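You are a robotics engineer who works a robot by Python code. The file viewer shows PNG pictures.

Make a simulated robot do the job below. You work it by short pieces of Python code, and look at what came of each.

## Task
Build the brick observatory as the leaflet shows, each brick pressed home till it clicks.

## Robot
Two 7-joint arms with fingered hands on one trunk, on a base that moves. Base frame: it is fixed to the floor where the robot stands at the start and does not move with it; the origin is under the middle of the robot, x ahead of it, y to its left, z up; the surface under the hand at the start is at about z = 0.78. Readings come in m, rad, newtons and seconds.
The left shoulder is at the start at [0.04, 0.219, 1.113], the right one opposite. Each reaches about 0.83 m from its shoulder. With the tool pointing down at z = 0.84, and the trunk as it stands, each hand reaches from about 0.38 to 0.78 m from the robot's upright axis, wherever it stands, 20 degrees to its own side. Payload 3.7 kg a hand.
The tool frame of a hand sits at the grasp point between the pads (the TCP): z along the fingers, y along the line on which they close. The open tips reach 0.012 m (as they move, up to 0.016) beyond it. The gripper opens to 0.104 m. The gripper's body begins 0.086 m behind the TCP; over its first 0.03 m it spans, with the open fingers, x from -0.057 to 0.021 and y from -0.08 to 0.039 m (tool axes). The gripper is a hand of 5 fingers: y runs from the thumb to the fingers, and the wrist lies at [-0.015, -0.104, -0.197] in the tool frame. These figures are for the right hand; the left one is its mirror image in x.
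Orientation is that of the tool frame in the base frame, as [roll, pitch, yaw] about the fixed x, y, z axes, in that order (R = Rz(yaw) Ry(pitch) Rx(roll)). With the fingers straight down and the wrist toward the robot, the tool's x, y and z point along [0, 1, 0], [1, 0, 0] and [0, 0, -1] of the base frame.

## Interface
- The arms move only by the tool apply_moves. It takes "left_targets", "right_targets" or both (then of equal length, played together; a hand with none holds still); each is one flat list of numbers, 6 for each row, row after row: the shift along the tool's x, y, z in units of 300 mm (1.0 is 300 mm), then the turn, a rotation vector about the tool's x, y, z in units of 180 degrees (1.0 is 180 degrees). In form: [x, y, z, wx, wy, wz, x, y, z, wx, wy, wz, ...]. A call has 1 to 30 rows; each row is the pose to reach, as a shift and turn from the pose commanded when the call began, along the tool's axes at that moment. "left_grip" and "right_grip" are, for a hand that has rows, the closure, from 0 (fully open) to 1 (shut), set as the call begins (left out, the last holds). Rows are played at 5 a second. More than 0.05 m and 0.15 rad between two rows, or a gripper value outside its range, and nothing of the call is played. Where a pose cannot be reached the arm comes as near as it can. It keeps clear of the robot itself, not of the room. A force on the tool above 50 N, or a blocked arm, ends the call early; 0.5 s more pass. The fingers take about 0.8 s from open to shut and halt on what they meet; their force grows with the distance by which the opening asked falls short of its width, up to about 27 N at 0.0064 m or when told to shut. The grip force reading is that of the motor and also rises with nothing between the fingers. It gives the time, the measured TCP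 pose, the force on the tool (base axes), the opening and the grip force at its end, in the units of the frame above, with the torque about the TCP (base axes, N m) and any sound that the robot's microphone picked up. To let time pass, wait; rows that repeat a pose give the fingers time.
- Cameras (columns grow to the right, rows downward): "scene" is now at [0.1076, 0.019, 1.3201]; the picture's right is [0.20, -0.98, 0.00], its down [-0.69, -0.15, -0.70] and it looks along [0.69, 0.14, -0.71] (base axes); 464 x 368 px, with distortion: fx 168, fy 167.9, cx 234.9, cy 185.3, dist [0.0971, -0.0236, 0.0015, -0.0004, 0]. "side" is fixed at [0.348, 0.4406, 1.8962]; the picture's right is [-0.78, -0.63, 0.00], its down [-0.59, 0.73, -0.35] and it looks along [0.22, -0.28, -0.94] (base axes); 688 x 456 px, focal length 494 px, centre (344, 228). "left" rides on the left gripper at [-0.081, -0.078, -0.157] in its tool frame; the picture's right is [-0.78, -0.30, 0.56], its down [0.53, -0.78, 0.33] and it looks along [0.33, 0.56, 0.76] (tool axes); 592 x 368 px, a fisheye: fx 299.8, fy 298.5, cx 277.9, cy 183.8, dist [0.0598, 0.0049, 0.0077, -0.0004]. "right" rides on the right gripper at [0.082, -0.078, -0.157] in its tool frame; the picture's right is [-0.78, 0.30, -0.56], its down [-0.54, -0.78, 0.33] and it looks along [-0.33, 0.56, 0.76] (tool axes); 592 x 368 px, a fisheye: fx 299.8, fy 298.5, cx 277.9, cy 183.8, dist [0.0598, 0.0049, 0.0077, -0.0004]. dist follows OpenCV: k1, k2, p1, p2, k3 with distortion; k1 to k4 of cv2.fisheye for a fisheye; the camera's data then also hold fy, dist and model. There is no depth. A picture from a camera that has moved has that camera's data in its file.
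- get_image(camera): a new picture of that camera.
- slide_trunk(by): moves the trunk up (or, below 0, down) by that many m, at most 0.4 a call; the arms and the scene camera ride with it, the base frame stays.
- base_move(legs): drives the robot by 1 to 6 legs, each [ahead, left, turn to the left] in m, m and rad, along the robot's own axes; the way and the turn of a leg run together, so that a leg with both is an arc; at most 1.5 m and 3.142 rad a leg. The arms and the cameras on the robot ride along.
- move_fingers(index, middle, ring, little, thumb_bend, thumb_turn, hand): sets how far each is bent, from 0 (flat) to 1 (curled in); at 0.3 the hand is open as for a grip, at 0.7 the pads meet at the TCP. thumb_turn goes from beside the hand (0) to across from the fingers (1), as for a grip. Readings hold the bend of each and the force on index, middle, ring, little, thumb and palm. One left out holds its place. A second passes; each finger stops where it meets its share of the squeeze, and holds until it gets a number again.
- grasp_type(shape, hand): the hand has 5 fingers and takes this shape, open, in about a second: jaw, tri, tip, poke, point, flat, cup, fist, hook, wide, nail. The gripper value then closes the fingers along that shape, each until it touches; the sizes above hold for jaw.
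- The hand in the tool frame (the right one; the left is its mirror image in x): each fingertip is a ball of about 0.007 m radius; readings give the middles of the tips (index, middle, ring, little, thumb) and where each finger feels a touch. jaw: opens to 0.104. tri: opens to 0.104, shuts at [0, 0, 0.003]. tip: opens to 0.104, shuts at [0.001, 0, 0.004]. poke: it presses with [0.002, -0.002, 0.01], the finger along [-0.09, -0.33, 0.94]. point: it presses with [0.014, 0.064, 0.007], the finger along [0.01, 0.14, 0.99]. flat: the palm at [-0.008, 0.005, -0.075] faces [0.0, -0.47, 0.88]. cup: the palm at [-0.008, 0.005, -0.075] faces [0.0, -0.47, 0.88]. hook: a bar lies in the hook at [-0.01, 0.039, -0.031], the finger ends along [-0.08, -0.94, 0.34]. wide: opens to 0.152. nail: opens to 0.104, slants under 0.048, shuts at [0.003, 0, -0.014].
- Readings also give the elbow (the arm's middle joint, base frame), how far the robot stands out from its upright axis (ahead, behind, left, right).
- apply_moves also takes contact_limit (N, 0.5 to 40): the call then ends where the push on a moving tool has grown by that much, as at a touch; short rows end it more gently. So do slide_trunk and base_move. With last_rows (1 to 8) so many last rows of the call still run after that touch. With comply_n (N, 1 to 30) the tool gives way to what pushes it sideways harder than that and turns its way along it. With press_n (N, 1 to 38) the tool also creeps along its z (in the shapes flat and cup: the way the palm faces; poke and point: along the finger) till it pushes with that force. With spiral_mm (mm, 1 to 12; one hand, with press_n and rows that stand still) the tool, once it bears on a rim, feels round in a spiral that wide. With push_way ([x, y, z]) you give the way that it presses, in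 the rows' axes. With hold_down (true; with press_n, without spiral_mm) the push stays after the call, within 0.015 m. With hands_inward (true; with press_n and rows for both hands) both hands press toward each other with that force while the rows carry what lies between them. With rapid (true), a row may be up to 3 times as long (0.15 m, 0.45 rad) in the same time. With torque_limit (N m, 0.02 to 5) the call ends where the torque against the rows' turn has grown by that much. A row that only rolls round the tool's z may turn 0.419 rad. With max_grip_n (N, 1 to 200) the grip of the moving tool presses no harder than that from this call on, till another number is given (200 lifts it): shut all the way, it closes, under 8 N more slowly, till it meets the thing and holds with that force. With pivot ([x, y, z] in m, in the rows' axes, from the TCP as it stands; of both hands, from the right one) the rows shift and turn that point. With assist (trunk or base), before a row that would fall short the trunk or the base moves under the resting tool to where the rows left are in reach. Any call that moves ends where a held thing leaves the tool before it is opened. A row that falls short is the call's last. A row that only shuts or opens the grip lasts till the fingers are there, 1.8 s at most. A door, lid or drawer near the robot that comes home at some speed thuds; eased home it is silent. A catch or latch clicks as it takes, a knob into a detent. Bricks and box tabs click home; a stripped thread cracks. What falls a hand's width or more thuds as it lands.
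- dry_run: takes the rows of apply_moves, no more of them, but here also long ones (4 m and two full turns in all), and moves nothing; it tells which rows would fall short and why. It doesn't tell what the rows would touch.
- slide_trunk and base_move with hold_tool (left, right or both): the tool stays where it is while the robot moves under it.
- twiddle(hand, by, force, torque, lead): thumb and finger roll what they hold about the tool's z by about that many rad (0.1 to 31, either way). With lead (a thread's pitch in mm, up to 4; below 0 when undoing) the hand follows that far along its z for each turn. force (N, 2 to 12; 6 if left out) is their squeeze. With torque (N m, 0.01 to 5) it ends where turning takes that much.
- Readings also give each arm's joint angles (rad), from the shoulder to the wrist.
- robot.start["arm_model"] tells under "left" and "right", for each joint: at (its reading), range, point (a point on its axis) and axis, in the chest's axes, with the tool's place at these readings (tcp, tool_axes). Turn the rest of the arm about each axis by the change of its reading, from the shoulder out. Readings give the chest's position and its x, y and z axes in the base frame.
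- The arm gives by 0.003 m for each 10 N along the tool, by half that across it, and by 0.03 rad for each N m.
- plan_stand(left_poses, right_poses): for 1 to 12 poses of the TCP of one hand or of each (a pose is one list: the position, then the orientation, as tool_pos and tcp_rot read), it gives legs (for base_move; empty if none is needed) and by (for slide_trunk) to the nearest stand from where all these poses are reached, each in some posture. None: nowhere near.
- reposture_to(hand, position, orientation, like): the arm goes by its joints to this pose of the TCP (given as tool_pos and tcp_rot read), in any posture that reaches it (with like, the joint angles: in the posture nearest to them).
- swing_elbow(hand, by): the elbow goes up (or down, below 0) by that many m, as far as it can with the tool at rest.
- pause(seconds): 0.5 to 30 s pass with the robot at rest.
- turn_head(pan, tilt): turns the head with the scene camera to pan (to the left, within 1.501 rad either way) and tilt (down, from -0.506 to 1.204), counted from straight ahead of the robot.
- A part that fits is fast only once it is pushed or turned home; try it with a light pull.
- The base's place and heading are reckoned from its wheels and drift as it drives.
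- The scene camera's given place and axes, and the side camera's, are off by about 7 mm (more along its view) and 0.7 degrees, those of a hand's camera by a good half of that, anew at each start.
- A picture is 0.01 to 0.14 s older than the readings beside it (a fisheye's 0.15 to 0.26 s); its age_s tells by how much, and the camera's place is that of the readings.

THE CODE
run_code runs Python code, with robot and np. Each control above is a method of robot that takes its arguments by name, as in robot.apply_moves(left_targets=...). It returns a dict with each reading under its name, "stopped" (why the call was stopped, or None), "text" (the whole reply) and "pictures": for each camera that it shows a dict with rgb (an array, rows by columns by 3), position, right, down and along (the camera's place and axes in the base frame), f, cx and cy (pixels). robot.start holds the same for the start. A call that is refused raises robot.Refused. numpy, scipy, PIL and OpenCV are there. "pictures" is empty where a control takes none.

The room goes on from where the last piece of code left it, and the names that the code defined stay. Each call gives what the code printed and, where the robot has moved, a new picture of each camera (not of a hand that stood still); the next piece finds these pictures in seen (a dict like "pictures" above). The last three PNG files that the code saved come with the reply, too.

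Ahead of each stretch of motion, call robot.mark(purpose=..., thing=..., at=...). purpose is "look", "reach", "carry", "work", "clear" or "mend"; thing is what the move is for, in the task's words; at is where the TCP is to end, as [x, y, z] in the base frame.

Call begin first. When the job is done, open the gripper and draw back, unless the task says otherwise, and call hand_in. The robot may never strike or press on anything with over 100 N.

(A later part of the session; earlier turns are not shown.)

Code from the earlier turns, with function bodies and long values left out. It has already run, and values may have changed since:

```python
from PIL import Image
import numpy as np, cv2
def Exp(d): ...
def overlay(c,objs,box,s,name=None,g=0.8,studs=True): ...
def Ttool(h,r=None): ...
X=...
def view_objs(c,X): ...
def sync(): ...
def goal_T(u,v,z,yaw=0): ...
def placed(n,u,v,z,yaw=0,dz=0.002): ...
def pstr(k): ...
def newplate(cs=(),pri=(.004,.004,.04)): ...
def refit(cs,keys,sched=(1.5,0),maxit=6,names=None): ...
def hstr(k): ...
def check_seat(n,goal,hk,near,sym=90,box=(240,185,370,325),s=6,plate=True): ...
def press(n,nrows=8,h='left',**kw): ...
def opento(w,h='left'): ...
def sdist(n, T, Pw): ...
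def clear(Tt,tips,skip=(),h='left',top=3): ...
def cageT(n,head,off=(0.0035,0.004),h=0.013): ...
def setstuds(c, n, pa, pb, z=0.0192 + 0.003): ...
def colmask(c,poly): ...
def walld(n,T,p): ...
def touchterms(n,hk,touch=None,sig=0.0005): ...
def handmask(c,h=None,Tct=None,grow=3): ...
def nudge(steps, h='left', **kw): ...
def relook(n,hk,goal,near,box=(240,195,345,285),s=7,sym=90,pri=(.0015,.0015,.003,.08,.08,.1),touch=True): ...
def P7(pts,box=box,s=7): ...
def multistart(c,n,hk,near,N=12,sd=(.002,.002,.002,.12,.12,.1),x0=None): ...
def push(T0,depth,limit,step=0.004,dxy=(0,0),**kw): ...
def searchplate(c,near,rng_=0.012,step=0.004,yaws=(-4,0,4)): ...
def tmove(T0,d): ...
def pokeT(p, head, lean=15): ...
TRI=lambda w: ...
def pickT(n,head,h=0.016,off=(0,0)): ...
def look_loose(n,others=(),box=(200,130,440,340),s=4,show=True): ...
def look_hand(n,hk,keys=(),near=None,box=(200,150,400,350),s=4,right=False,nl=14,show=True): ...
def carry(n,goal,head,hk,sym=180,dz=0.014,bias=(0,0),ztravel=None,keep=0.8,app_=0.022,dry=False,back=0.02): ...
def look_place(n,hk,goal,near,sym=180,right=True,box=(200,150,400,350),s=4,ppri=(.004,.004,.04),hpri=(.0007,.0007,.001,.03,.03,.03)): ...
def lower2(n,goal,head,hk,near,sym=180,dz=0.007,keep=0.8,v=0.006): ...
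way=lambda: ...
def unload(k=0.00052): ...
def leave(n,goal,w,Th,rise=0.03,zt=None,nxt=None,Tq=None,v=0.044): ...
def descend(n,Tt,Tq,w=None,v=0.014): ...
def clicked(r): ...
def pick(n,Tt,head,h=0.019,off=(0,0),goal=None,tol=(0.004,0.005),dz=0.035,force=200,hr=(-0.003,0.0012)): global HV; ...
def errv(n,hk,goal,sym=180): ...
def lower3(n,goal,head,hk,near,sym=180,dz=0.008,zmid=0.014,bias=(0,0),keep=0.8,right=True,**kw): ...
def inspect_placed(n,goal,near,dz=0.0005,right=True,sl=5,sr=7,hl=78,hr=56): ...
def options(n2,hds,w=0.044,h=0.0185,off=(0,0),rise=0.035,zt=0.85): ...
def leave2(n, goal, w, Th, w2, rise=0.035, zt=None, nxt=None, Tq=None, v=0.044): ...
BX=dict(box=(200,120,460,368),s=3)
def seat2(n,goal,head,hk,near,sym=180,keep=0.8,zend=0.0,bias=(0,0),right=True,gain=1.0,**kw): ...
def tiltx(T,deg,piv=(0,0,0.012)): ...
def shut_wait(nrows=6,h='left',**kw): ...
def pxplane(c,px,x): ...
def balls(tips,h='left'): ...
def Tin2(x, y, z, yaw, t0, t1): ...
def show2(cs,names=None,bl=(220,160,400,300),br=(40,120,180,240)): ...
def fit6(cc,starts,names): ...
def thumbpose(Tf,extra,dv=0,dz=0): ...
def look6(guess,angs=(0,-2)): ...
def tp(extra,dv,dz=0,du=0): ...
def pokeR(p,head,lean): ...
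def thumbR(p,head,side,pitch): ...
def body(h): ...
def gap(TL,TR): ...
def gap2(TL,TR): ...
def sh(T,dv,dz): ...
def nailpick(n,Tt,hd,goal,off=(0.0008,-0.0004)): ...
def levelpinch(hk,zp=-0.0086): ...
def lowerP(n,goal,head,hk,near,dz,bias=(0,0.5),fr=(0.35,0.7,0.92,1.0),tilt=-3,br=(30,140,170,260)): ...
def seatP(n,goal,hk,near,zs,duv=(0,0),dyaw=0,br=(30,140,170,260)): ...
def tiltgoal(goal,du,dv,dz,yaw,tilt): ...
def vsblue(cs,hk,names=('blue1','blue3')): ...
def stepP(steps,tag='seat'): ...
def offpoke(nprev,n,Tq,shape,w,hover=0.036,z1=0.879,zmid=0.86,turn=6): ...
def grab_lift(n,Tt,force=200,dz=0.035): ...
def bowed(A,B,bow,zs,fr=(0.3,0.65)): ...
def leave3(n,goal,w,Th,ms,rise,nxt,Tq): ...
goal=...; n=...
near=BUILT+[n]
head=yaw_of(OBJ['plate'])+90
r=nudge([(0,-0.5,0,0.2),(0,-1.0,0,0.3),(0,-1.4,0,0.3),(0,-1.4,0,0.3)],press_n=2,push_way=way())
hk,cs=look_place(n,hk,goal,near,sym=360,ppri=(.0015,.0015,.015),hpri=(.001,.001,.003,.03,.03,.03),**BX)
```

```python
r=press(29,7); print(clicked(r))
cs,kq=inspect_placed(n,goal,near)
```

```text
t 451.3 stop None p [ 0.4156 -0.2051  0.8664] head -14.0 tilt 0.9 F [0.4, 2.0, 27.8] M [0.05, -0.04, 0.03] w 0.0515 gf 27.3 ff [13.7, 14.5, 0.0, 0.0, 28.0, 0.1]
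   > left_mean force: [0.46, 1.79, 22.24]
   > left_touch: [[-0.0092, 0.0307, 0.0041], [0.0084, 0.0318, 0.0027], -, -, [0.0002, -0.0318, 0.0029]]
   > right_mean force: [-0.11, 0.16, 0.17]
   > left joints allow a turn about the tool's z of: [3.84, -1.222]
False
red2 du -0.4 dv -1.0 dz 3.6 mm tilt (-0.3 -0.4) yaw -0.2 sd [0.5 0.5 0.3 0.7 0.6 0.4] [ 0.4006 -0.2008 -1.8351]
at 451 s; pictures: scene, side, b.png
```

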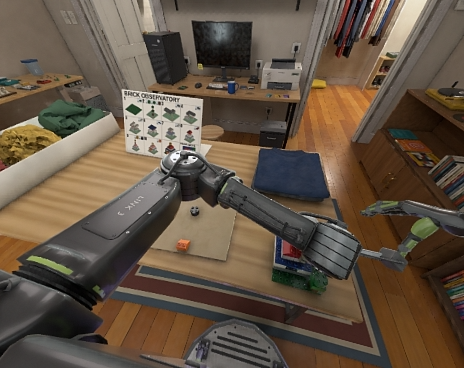

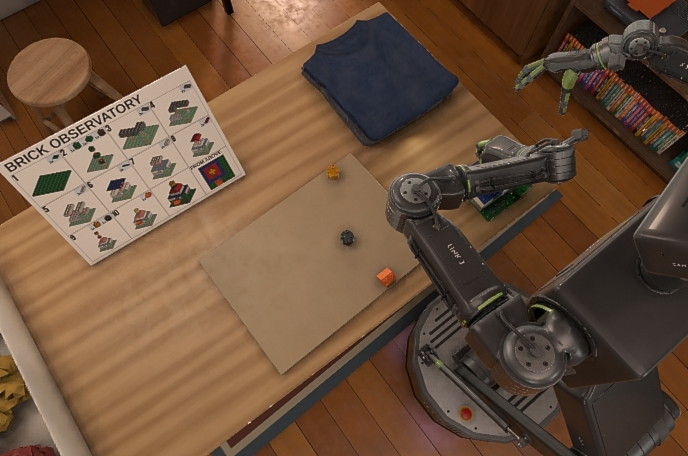

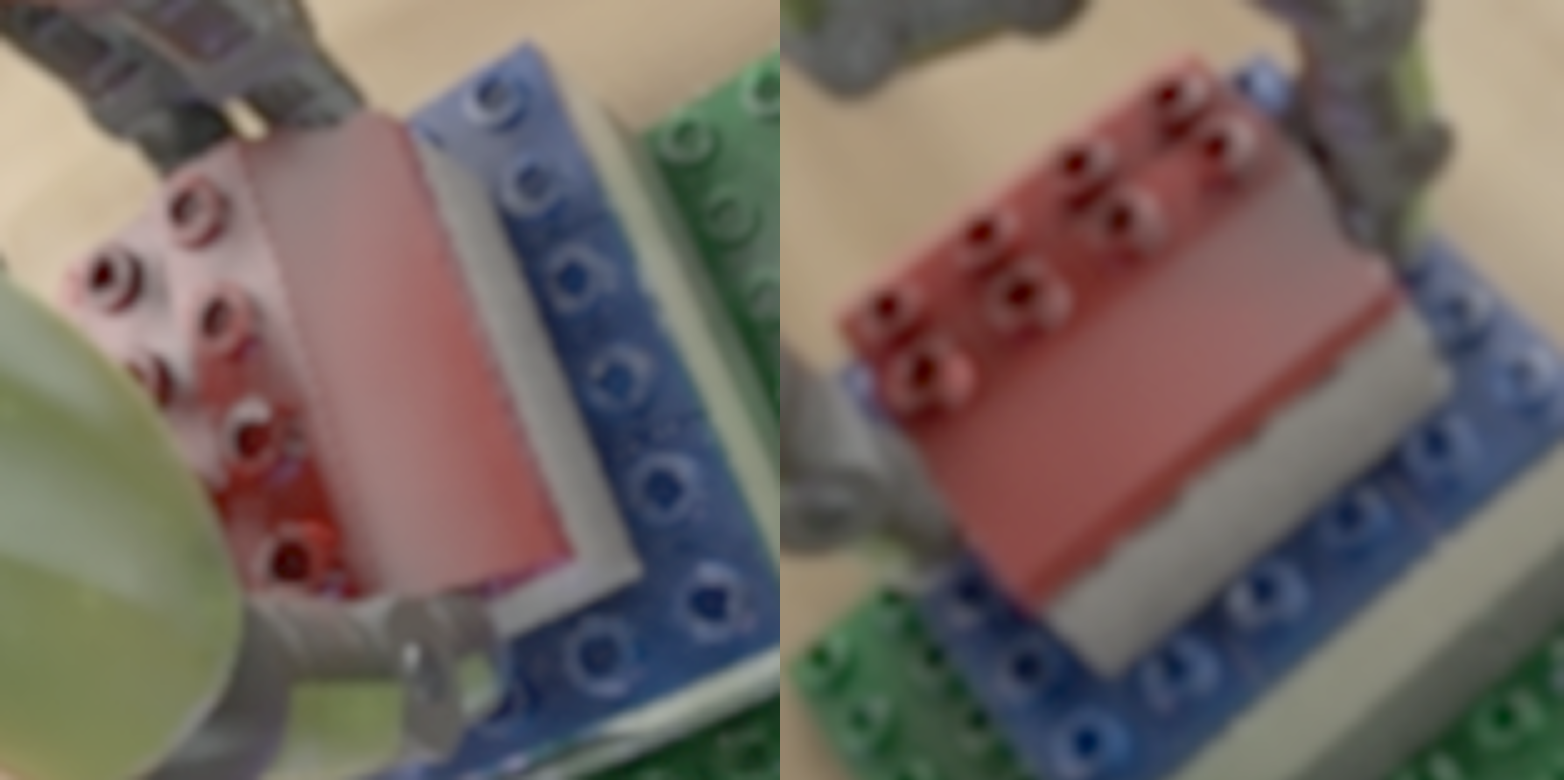

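```python
def relfit(cs,n,goal,refs,dz=0.004):
    # the placed brick against a few neighbours only
    out=[]
    for sub,tag in ((cs,'both'),(cs[:1],'left')):
        kq=placed(n,*goal,dz=dz); kp=newplate(cs,pri=(.002,.002,.02))
        sv={'v_%d'%c['id']:X['v_%d'%c['id']].copy() for c in cs}; x0=X[kp].copy()
        for c in cs: c['obs']={}
        refit(sub,[kp,kq],(1,0.5,0),6,names=list(refs)+[n]); print(tag,refs,pstr(kq),{m:round(float(o['cost']),2) for m,o in sub[0]['obs'].items()})
        out.append((kq,X[kq].copy()))
        if tag=='both': ov=[overlay(cs[0],[o for o in view_objs(cs[0],X) if o[0] in list(refs)+[n]],(225,180,355,310),7,g=0.55),overlay(cs[1],[o for o in view_objs(cs[1],X) if o[0] in list(refs)+[n]],(25,130,125,221),10,g=0.55)]
        for k,v in sv.items(): X[k][:]=v
        X[kp][:]=x0
    sync(); Image.fromarray(np.hstack(ov)).save('a.png'); return out
o=relfit(cs,n,goal,('red1',)); o=relfit(cs,n,goal,('red1','w4N','blue2','blue1','blue3'))
```

```text
both ('red1',) du -0.0 dv -0.5 dz 3.3 mm tilt (-0.1 -1.4) yaw -0.9 sd [0.5 0.6 0.5 0.9 0.7 0.5] {'red1': 1.79, 'red2': 0.91}
left ('red1',) du -0.2 dv -1.0 dz 3.9 mm tilt (-0.2 -1.1) yaw -0.3 sd [0.9 0.9 1.  0.8 0.8 0.5] {'red1': 1.79, 'red2': 0.9}
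both ('red1', 'w4N', 'blue2', 'blue1', 'blue3') du -0.4 dv -0.9 dz 3.6 mm tilt (-0.3 -0.1) yaw -0.2 sd [0.5 0.5 0.3 0.5 0.7 0.4] {'red1': 1.76, 'red2': 0.9, 'w4N': 0.47, 'blue1': 0.72, 'blue2': 0.46, 'blue3': 0.94}
left ('red1', 'w4N', 'blue2', 'blue1', 'blue3') du 0.2 dv -0.4 dz 3.1 mm tilt (-0.4 -1.0) yaw -0.4 sd [0.9 0.9 0.8 0.9 0.9 0.5] {'red1': 1.78, 'red2': 0.91, 'w4N': 0.48, 'blue1': 0.71, 'blue2': 0.46, 'blue3': 0.95}
at 451 s; pictures: a.png
```

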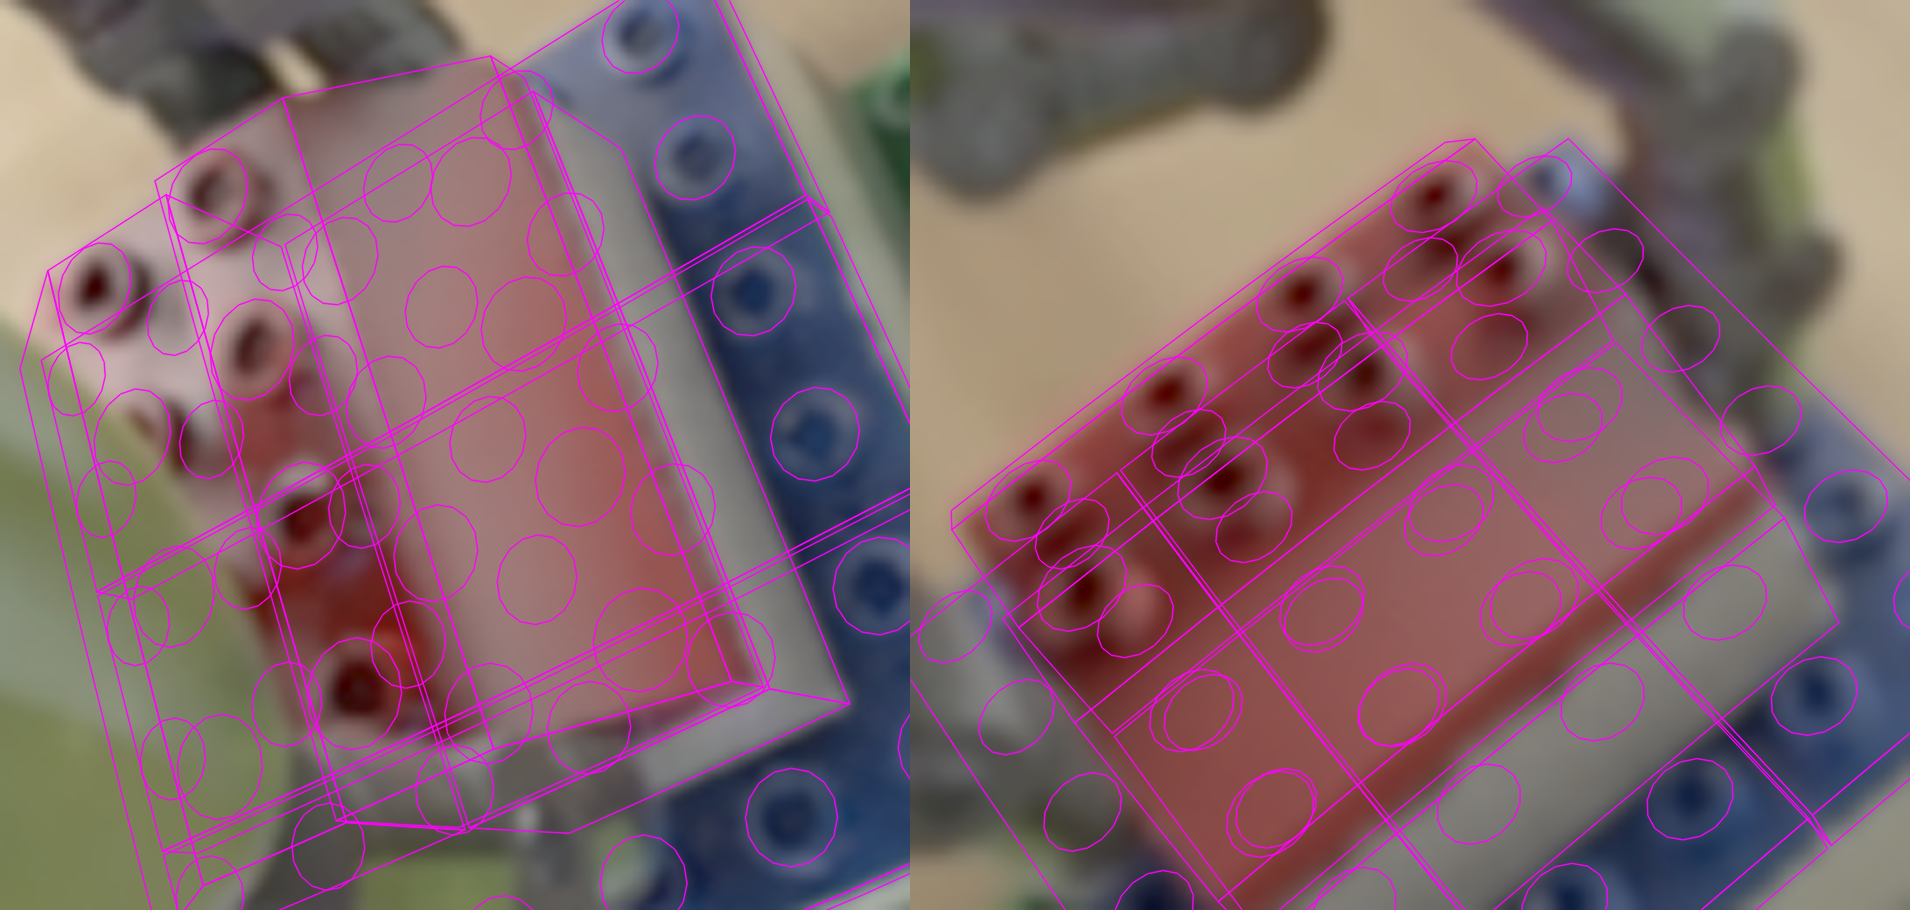

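```python
unload()
r=nudge([(-0.8,0.4,0),(-1.6,0.8,0),(-2.2,0.8,0),(-2.2,0.8,0)],press_n=2,push_way=way())
cs,kq=inspect_placed(n,goal,near,dz=0.003); o=relfit(cs,n,goal,('red1','w4N','blue2','blue1','blue3'),dz=0.003)
```

```text
t 452.2 stop None p [ 0.4139 -0.2047  0.8685] head -14.1 tilt 0.7 F [0.0, -1.0, 1.6] M [-0.02, 0.0, 0.01] w 0.0515 gf 27.2 ff [13.6, 12.6, 0.0, 0.0, 26.4, 0.0]
   > left_touch: [[-0.0091, 0.0318, 0.0042], [0.0081, 0.0323, 0.0036], -, -, [0.0012, -0.0318, 0.0033]]
   > left joints allow a turn about the tool's z of: [3.84, -1.222]
t 453.2 stop None p [ 0.416  -0.2032  0.8683] head -14.1 tilt 0.7 F [-0.3, 0.1, 2.0] M [-0.02, -0.02, -0.01] w 0.0513 gf 26.5 ff [13.5, 12.4, 0.0, 0.1, 26.4, 0.0]
   > left_touch: [[-0.0087, 0.032, 0.0034], [0.0078, 0.0323, 0.0045], -, -, [0.0013, -0.0323, 0.0021]]
   > left joints allow a turn about the tool's z of: [3.84, -1.396]
[[-0.0087, 0.032, 0.0034], [0.0078, 0.0323, 0.0045], None, None, [0.0013, -0.0323, 0.0021]]
red2 du -1.1 dv 1.0 dz 3.7 mm tilt (-0.7 -0.3) yaw -0.6 sd [0.5 0.6 0.4 1.1 0.7 0.5] [ 0.401  -0.2019 -1.8358]
both ('red1', 'w4N', 'blue2', 'blue1', 'blue3') du -1.0 dv 1.5 dz 3.0 mm tilt (-0.2 -0.6) yaw -0.9 sd [0.5 0.6 0.4 1.1 0.8 0.6] {'red1': 1.49, 'red2': 0.94, 'w4N': 0.52, 'blue1': 0.94, 'blue2': 0.48, 'blue3': 0.89}
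left ('red1', 'w4N', 'blue2', 'blue1', 'blue3') du -0.7 dv 1.4 dz 2.9 mm tilt (-0.8 -0.8) yaw -1.0 sd [0.9 1.  0.7 1.4 1.1 0.6] {'red1': 1.45, 'red2': 0.94, 'w4N': 0.52, 'blue1': 0.94, 'blue2': 0.47, 'blue3': 0.89}
at 453 s; pictures: scene, side, b.png, a.png
```

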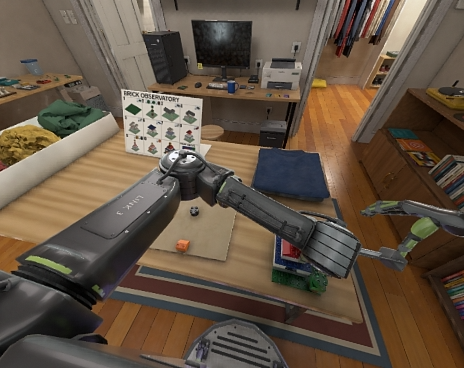

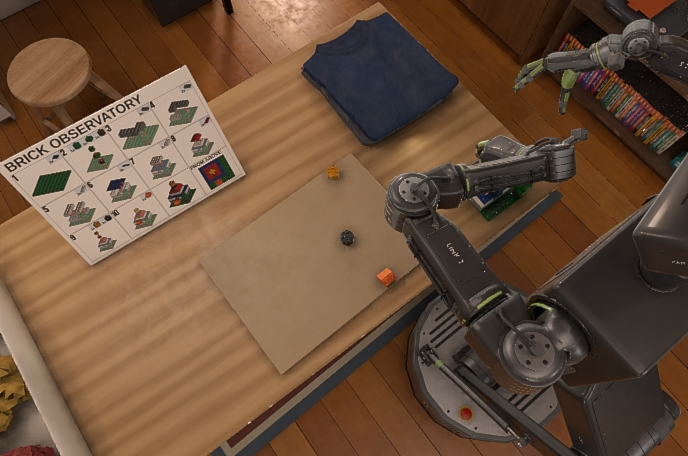

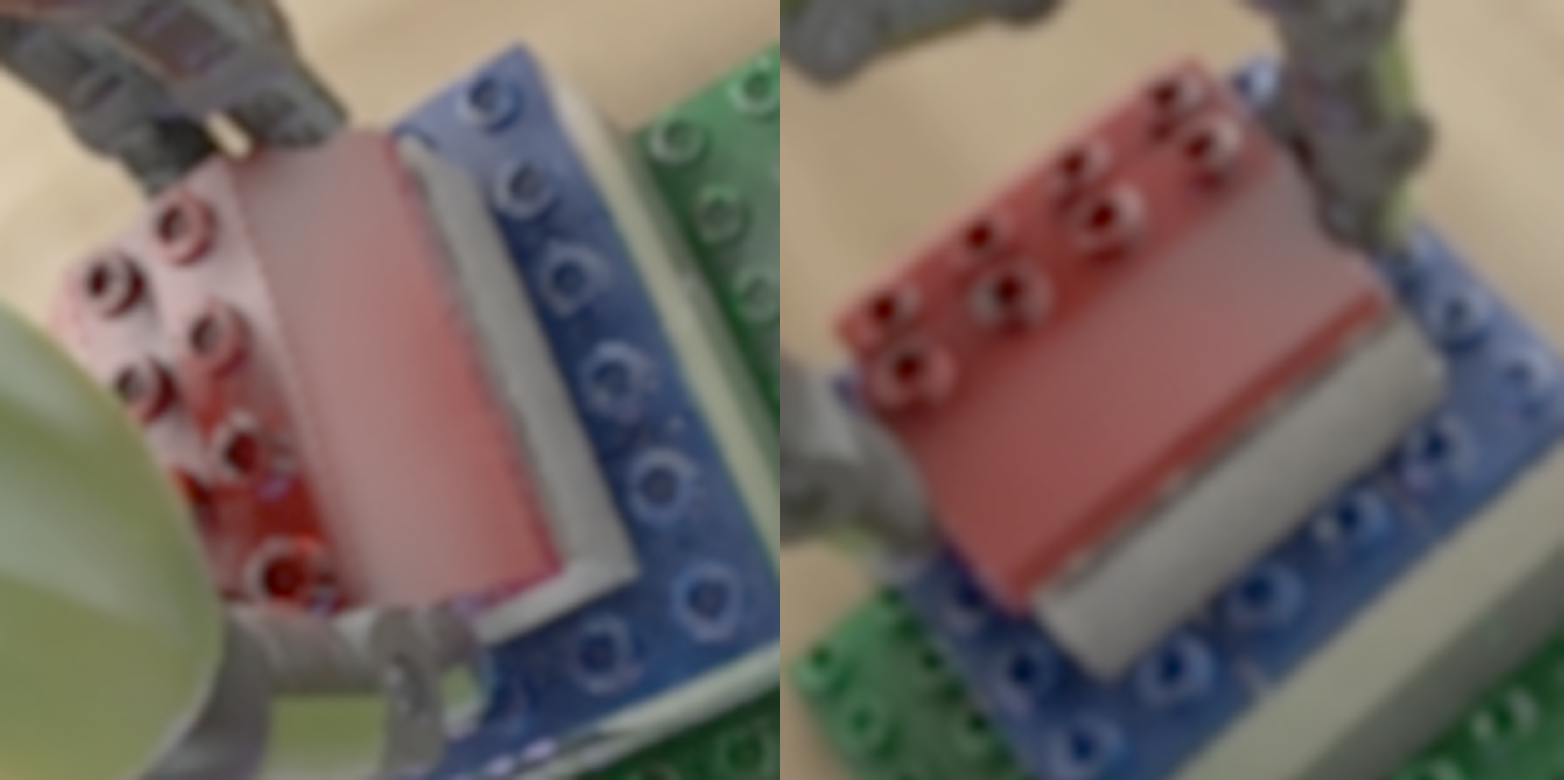

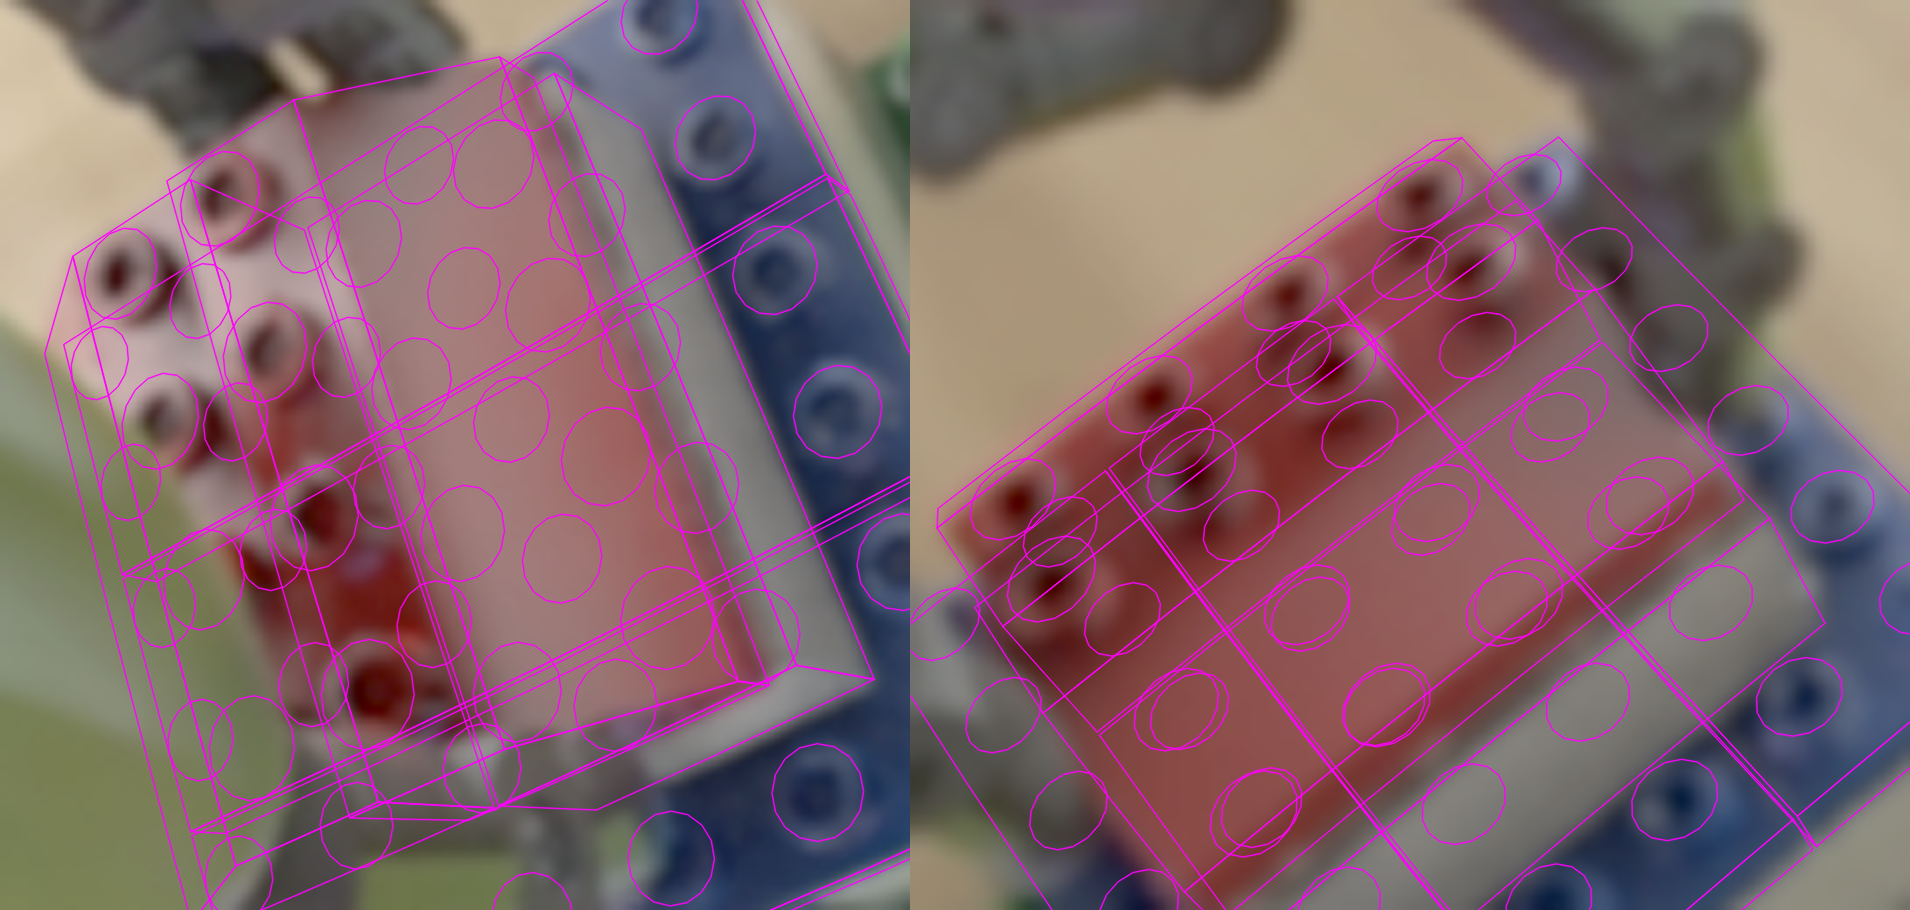

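```python
r=nudge([(0.1,0.6,0,0.1),(0.2,1.2,0,0.2),(0.3,1.6,0,0.3),(0.3,1.6,0,0.3)],press_n=2.5,push_way=way())
cs,kq=inspect_placed(n,goal,near,dz=0.003); o=relfit(cs,n,goal,('red1','w4N','blue2','blue1','blue3'),dz=0.003)
```

```text
t 454.4 stop None p [ 0.4174 -0.2029  0.8681] head -14.1 tilt 0.8 F [-1.2, 0.0, 1.6] M [-0.02, -0.05, -0.01] w 0.0513 gf 26.8 ff [13.5, 12.2, 0.1, 0.1, 26.4, 0.1]
   > left_touch: [[-0.009, 0.032, 0.0031], [0.0076, 0.0318, 0.0036], -, -, [0.0012, -0.0318, 0.0029]]
   > left joints allow a turn about the tool's z of: [3.84, -1.222]
[[-0.009, 0.032, 0.0031], [0.0076, 0.0318, 0.0036], None, None, [0.0012, -0.0318, 0.0029]]
red2 du 0.3 dv 1.3 dz 3.5 mm tilt (-0.3 -0.5) yaw -0.8 sd [0.5 0.6 0.4 1.1 0.7 0.5] [ 0.4016 -0.2014 -1.8356]
both ('red1', 'w4N', 'blue2', 'blue1', 'blue3') du 0.6 dv 1.9 dz 2.8 mm tilt (0.6 -0.9) yaw -1.2 sd [0.5 0.6 0.4 1.1 0.8 0.6] {'red1': 1.54, 'red2': 0.94, 'w4N': 0.57, 'blue1': 0.8, 'blue2': 0.52, 'blue3': 0.95}
left ('red1', 'w4N', 'blue2', 'blue1', 'blue3') du 0.6 dv 1.3 dz 2.7 mm tilt (-1.4 -0.1) yaw -0.7 sd [1.  1.  1.1 1.4 1.  0.6] {'red1': 1.53, 'red2': 0.93, 'w4N': 0.58, 'blue1': 0.81, 'blue2': 0.53, 'blue3': 0.95}
at 454 s; pictures: scene, side, b.png, a.png
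```

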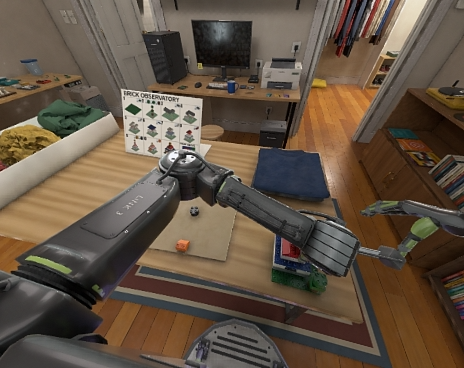

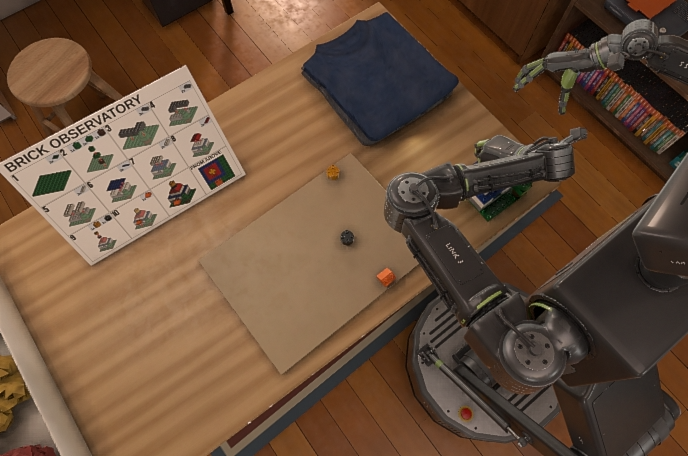

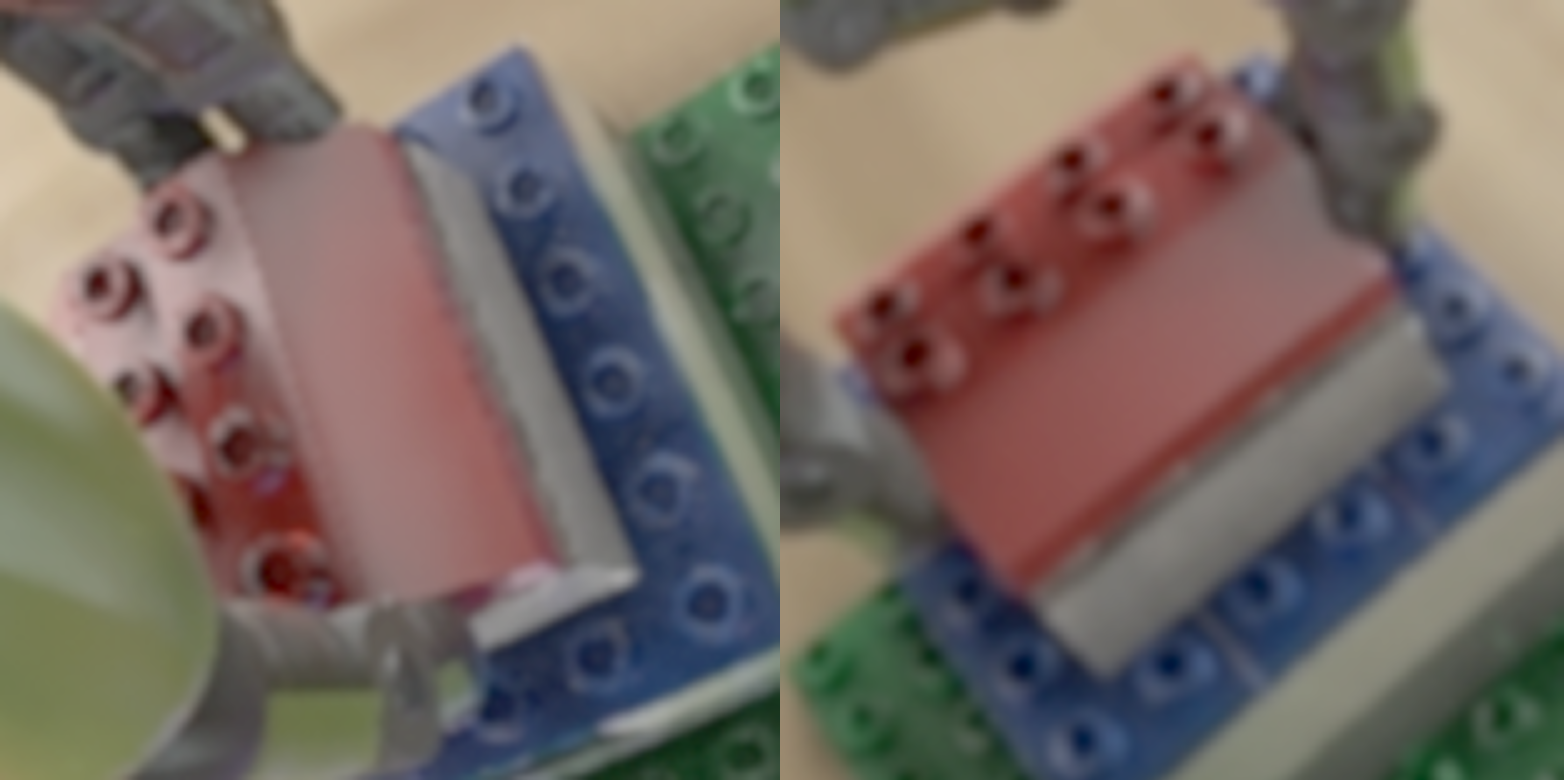

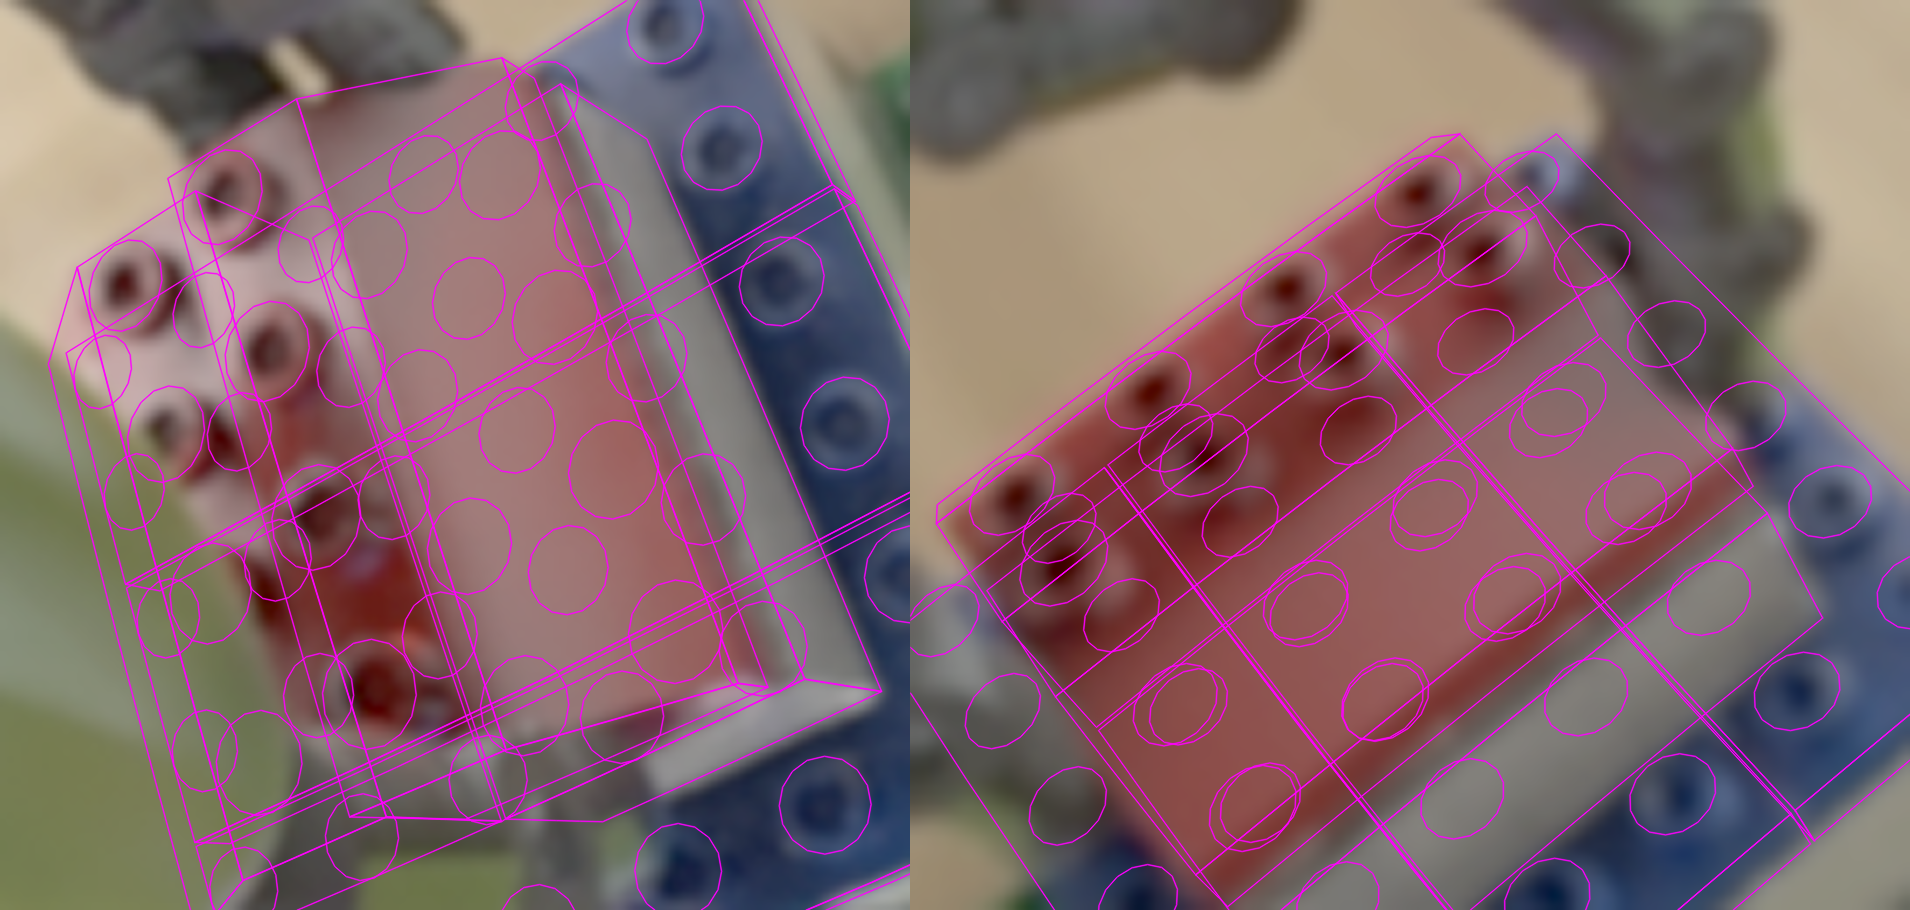

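```python
r=nudge([(0.4,0,0,0.1),(0.8,0,0,0.2),(1.0,0,0,0.3),(1.0,0,0,0.3),(1.0,0,0,0.3)],press_n=3,push_way=way())
cs,kq=inspect_placed(n,goal,near,dz=0.003)
```

```text
t 455.5 stop None p [ 0.4177 -0.2035  0.8667] head -13.6 tilt 0.7 F [1.1, 0.8, 3.4] M [-0.02, -0.07, -0.01] w 0.0513 gf 26.9 ff [13.5, 12.8, 0.0, 0.0, 26.2, 0.0]
   > left_mean force: [0.18, 1.08, 2.69]
   > left_touch: [[-0.0084, 0.0313, 0.0038], [0.0085, 0.0317, 0.0033], -, -, [0.0011, -0.0323, 0.0026]]
   > right_mean force: [-0.14, 0.18, 0.09]
   > left joints allow a turn about the tool's z of: [3.84, -1.222]
[[-0.0084, 0.0313, 0.0038], [0.0085, 0.0317, 0.0033], None, None, [0.0011, -0.0323, 0.0026]]
red2 du 0.6 dv 0.5 dz 2.6 mm tilt (-1.5 -0.1) yaw -0.7 sd [0.5 0.6 0.4 1.  0.8 0.6] [ 0.4015 -0.2014 -1.8315]
at 456 s; pictures: scene, side, b.png
```

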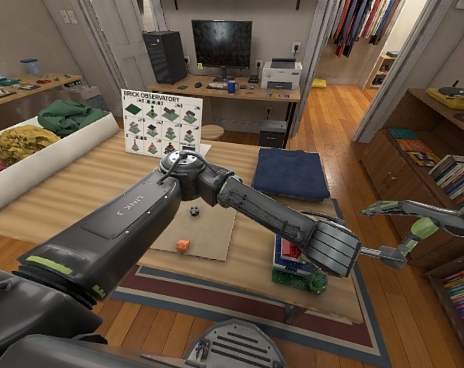

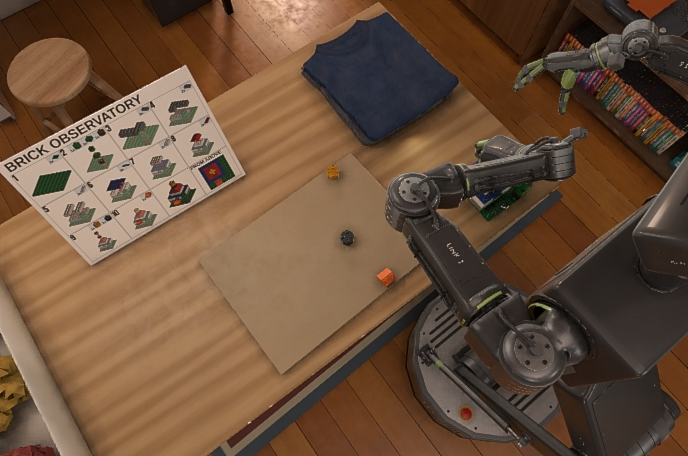

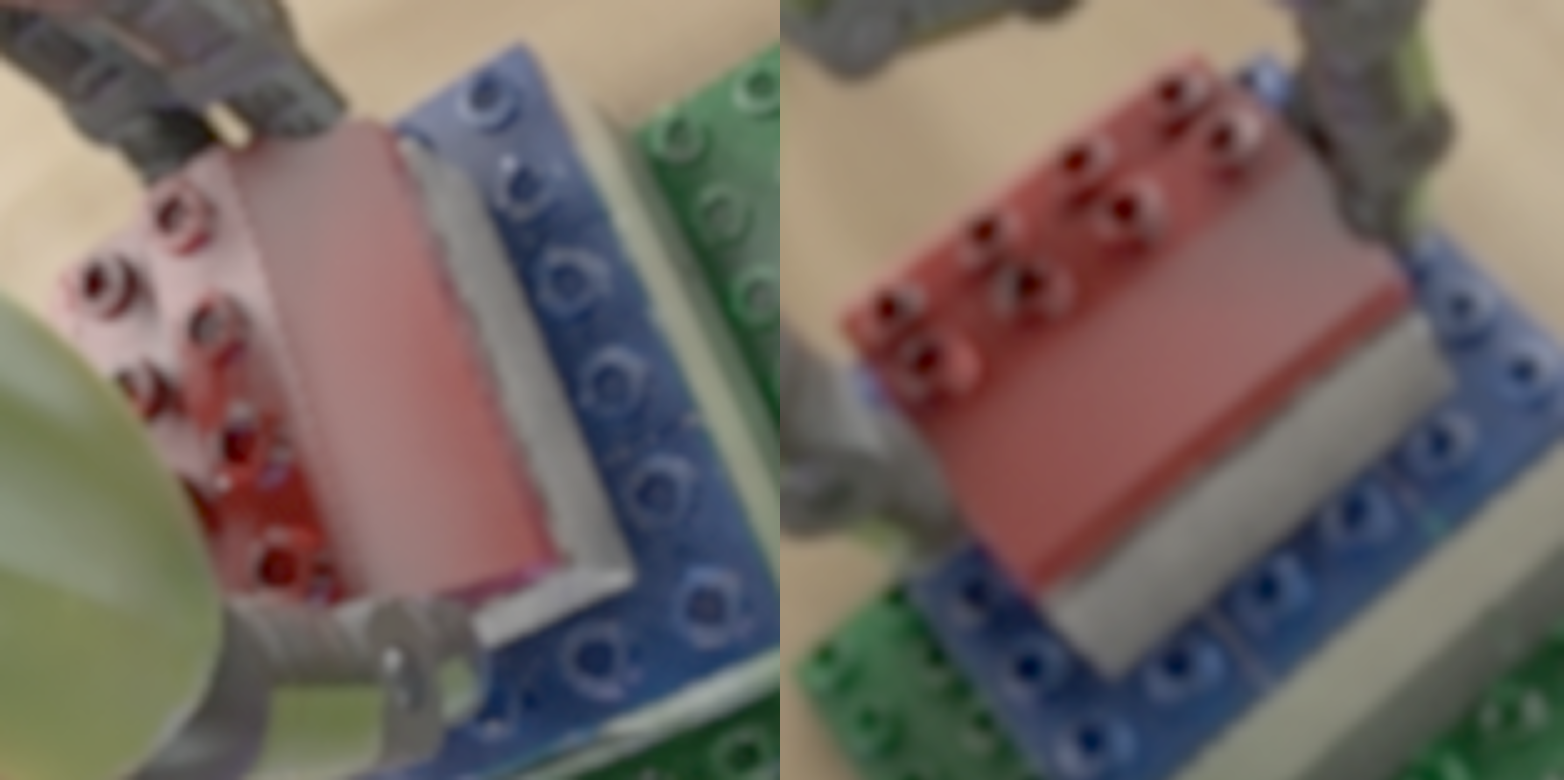

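```python
r=press(29,7); print(clicked(r))
cs,kq=inspect_placed(n,goal,near)
```

```text
t 457.1 stop None p [ 0.417  -0.2041  0.8604] head -13.4 tilt 0.8 F [0.4, 4.5, 26.9] M [0.0, -0.02, 0.11] w 0.0516 gf 26.9 ff [13.3, 14.2, 0.0, 0.1, 28.6, 0.1]
   > left_mean force: [-0.02, 3.18, 20.98]
   > left_touch: [[-0.0092, 0.0306, 0.0034], [0.0086, 0.0317, 0.0029], -, -, [0.0036, -0.0321, 0.0028]]
   > right_mean force: [0.05, 0.2, 0.19]
   > left joints allow a turn about the tool's z of: [3.84, -1.222]
   > heard: click
True
red2 du 0.5 dv 0.8 dz -0.3 mm tilt (0.5 -0.2) yaw -0.2 sd [0.5 0.5 0.3 0.9 0.6 0.4] [ 0.4012 -0.2011 -1.8316]
at 457 s; pictures: scene, left, side, b.png
```

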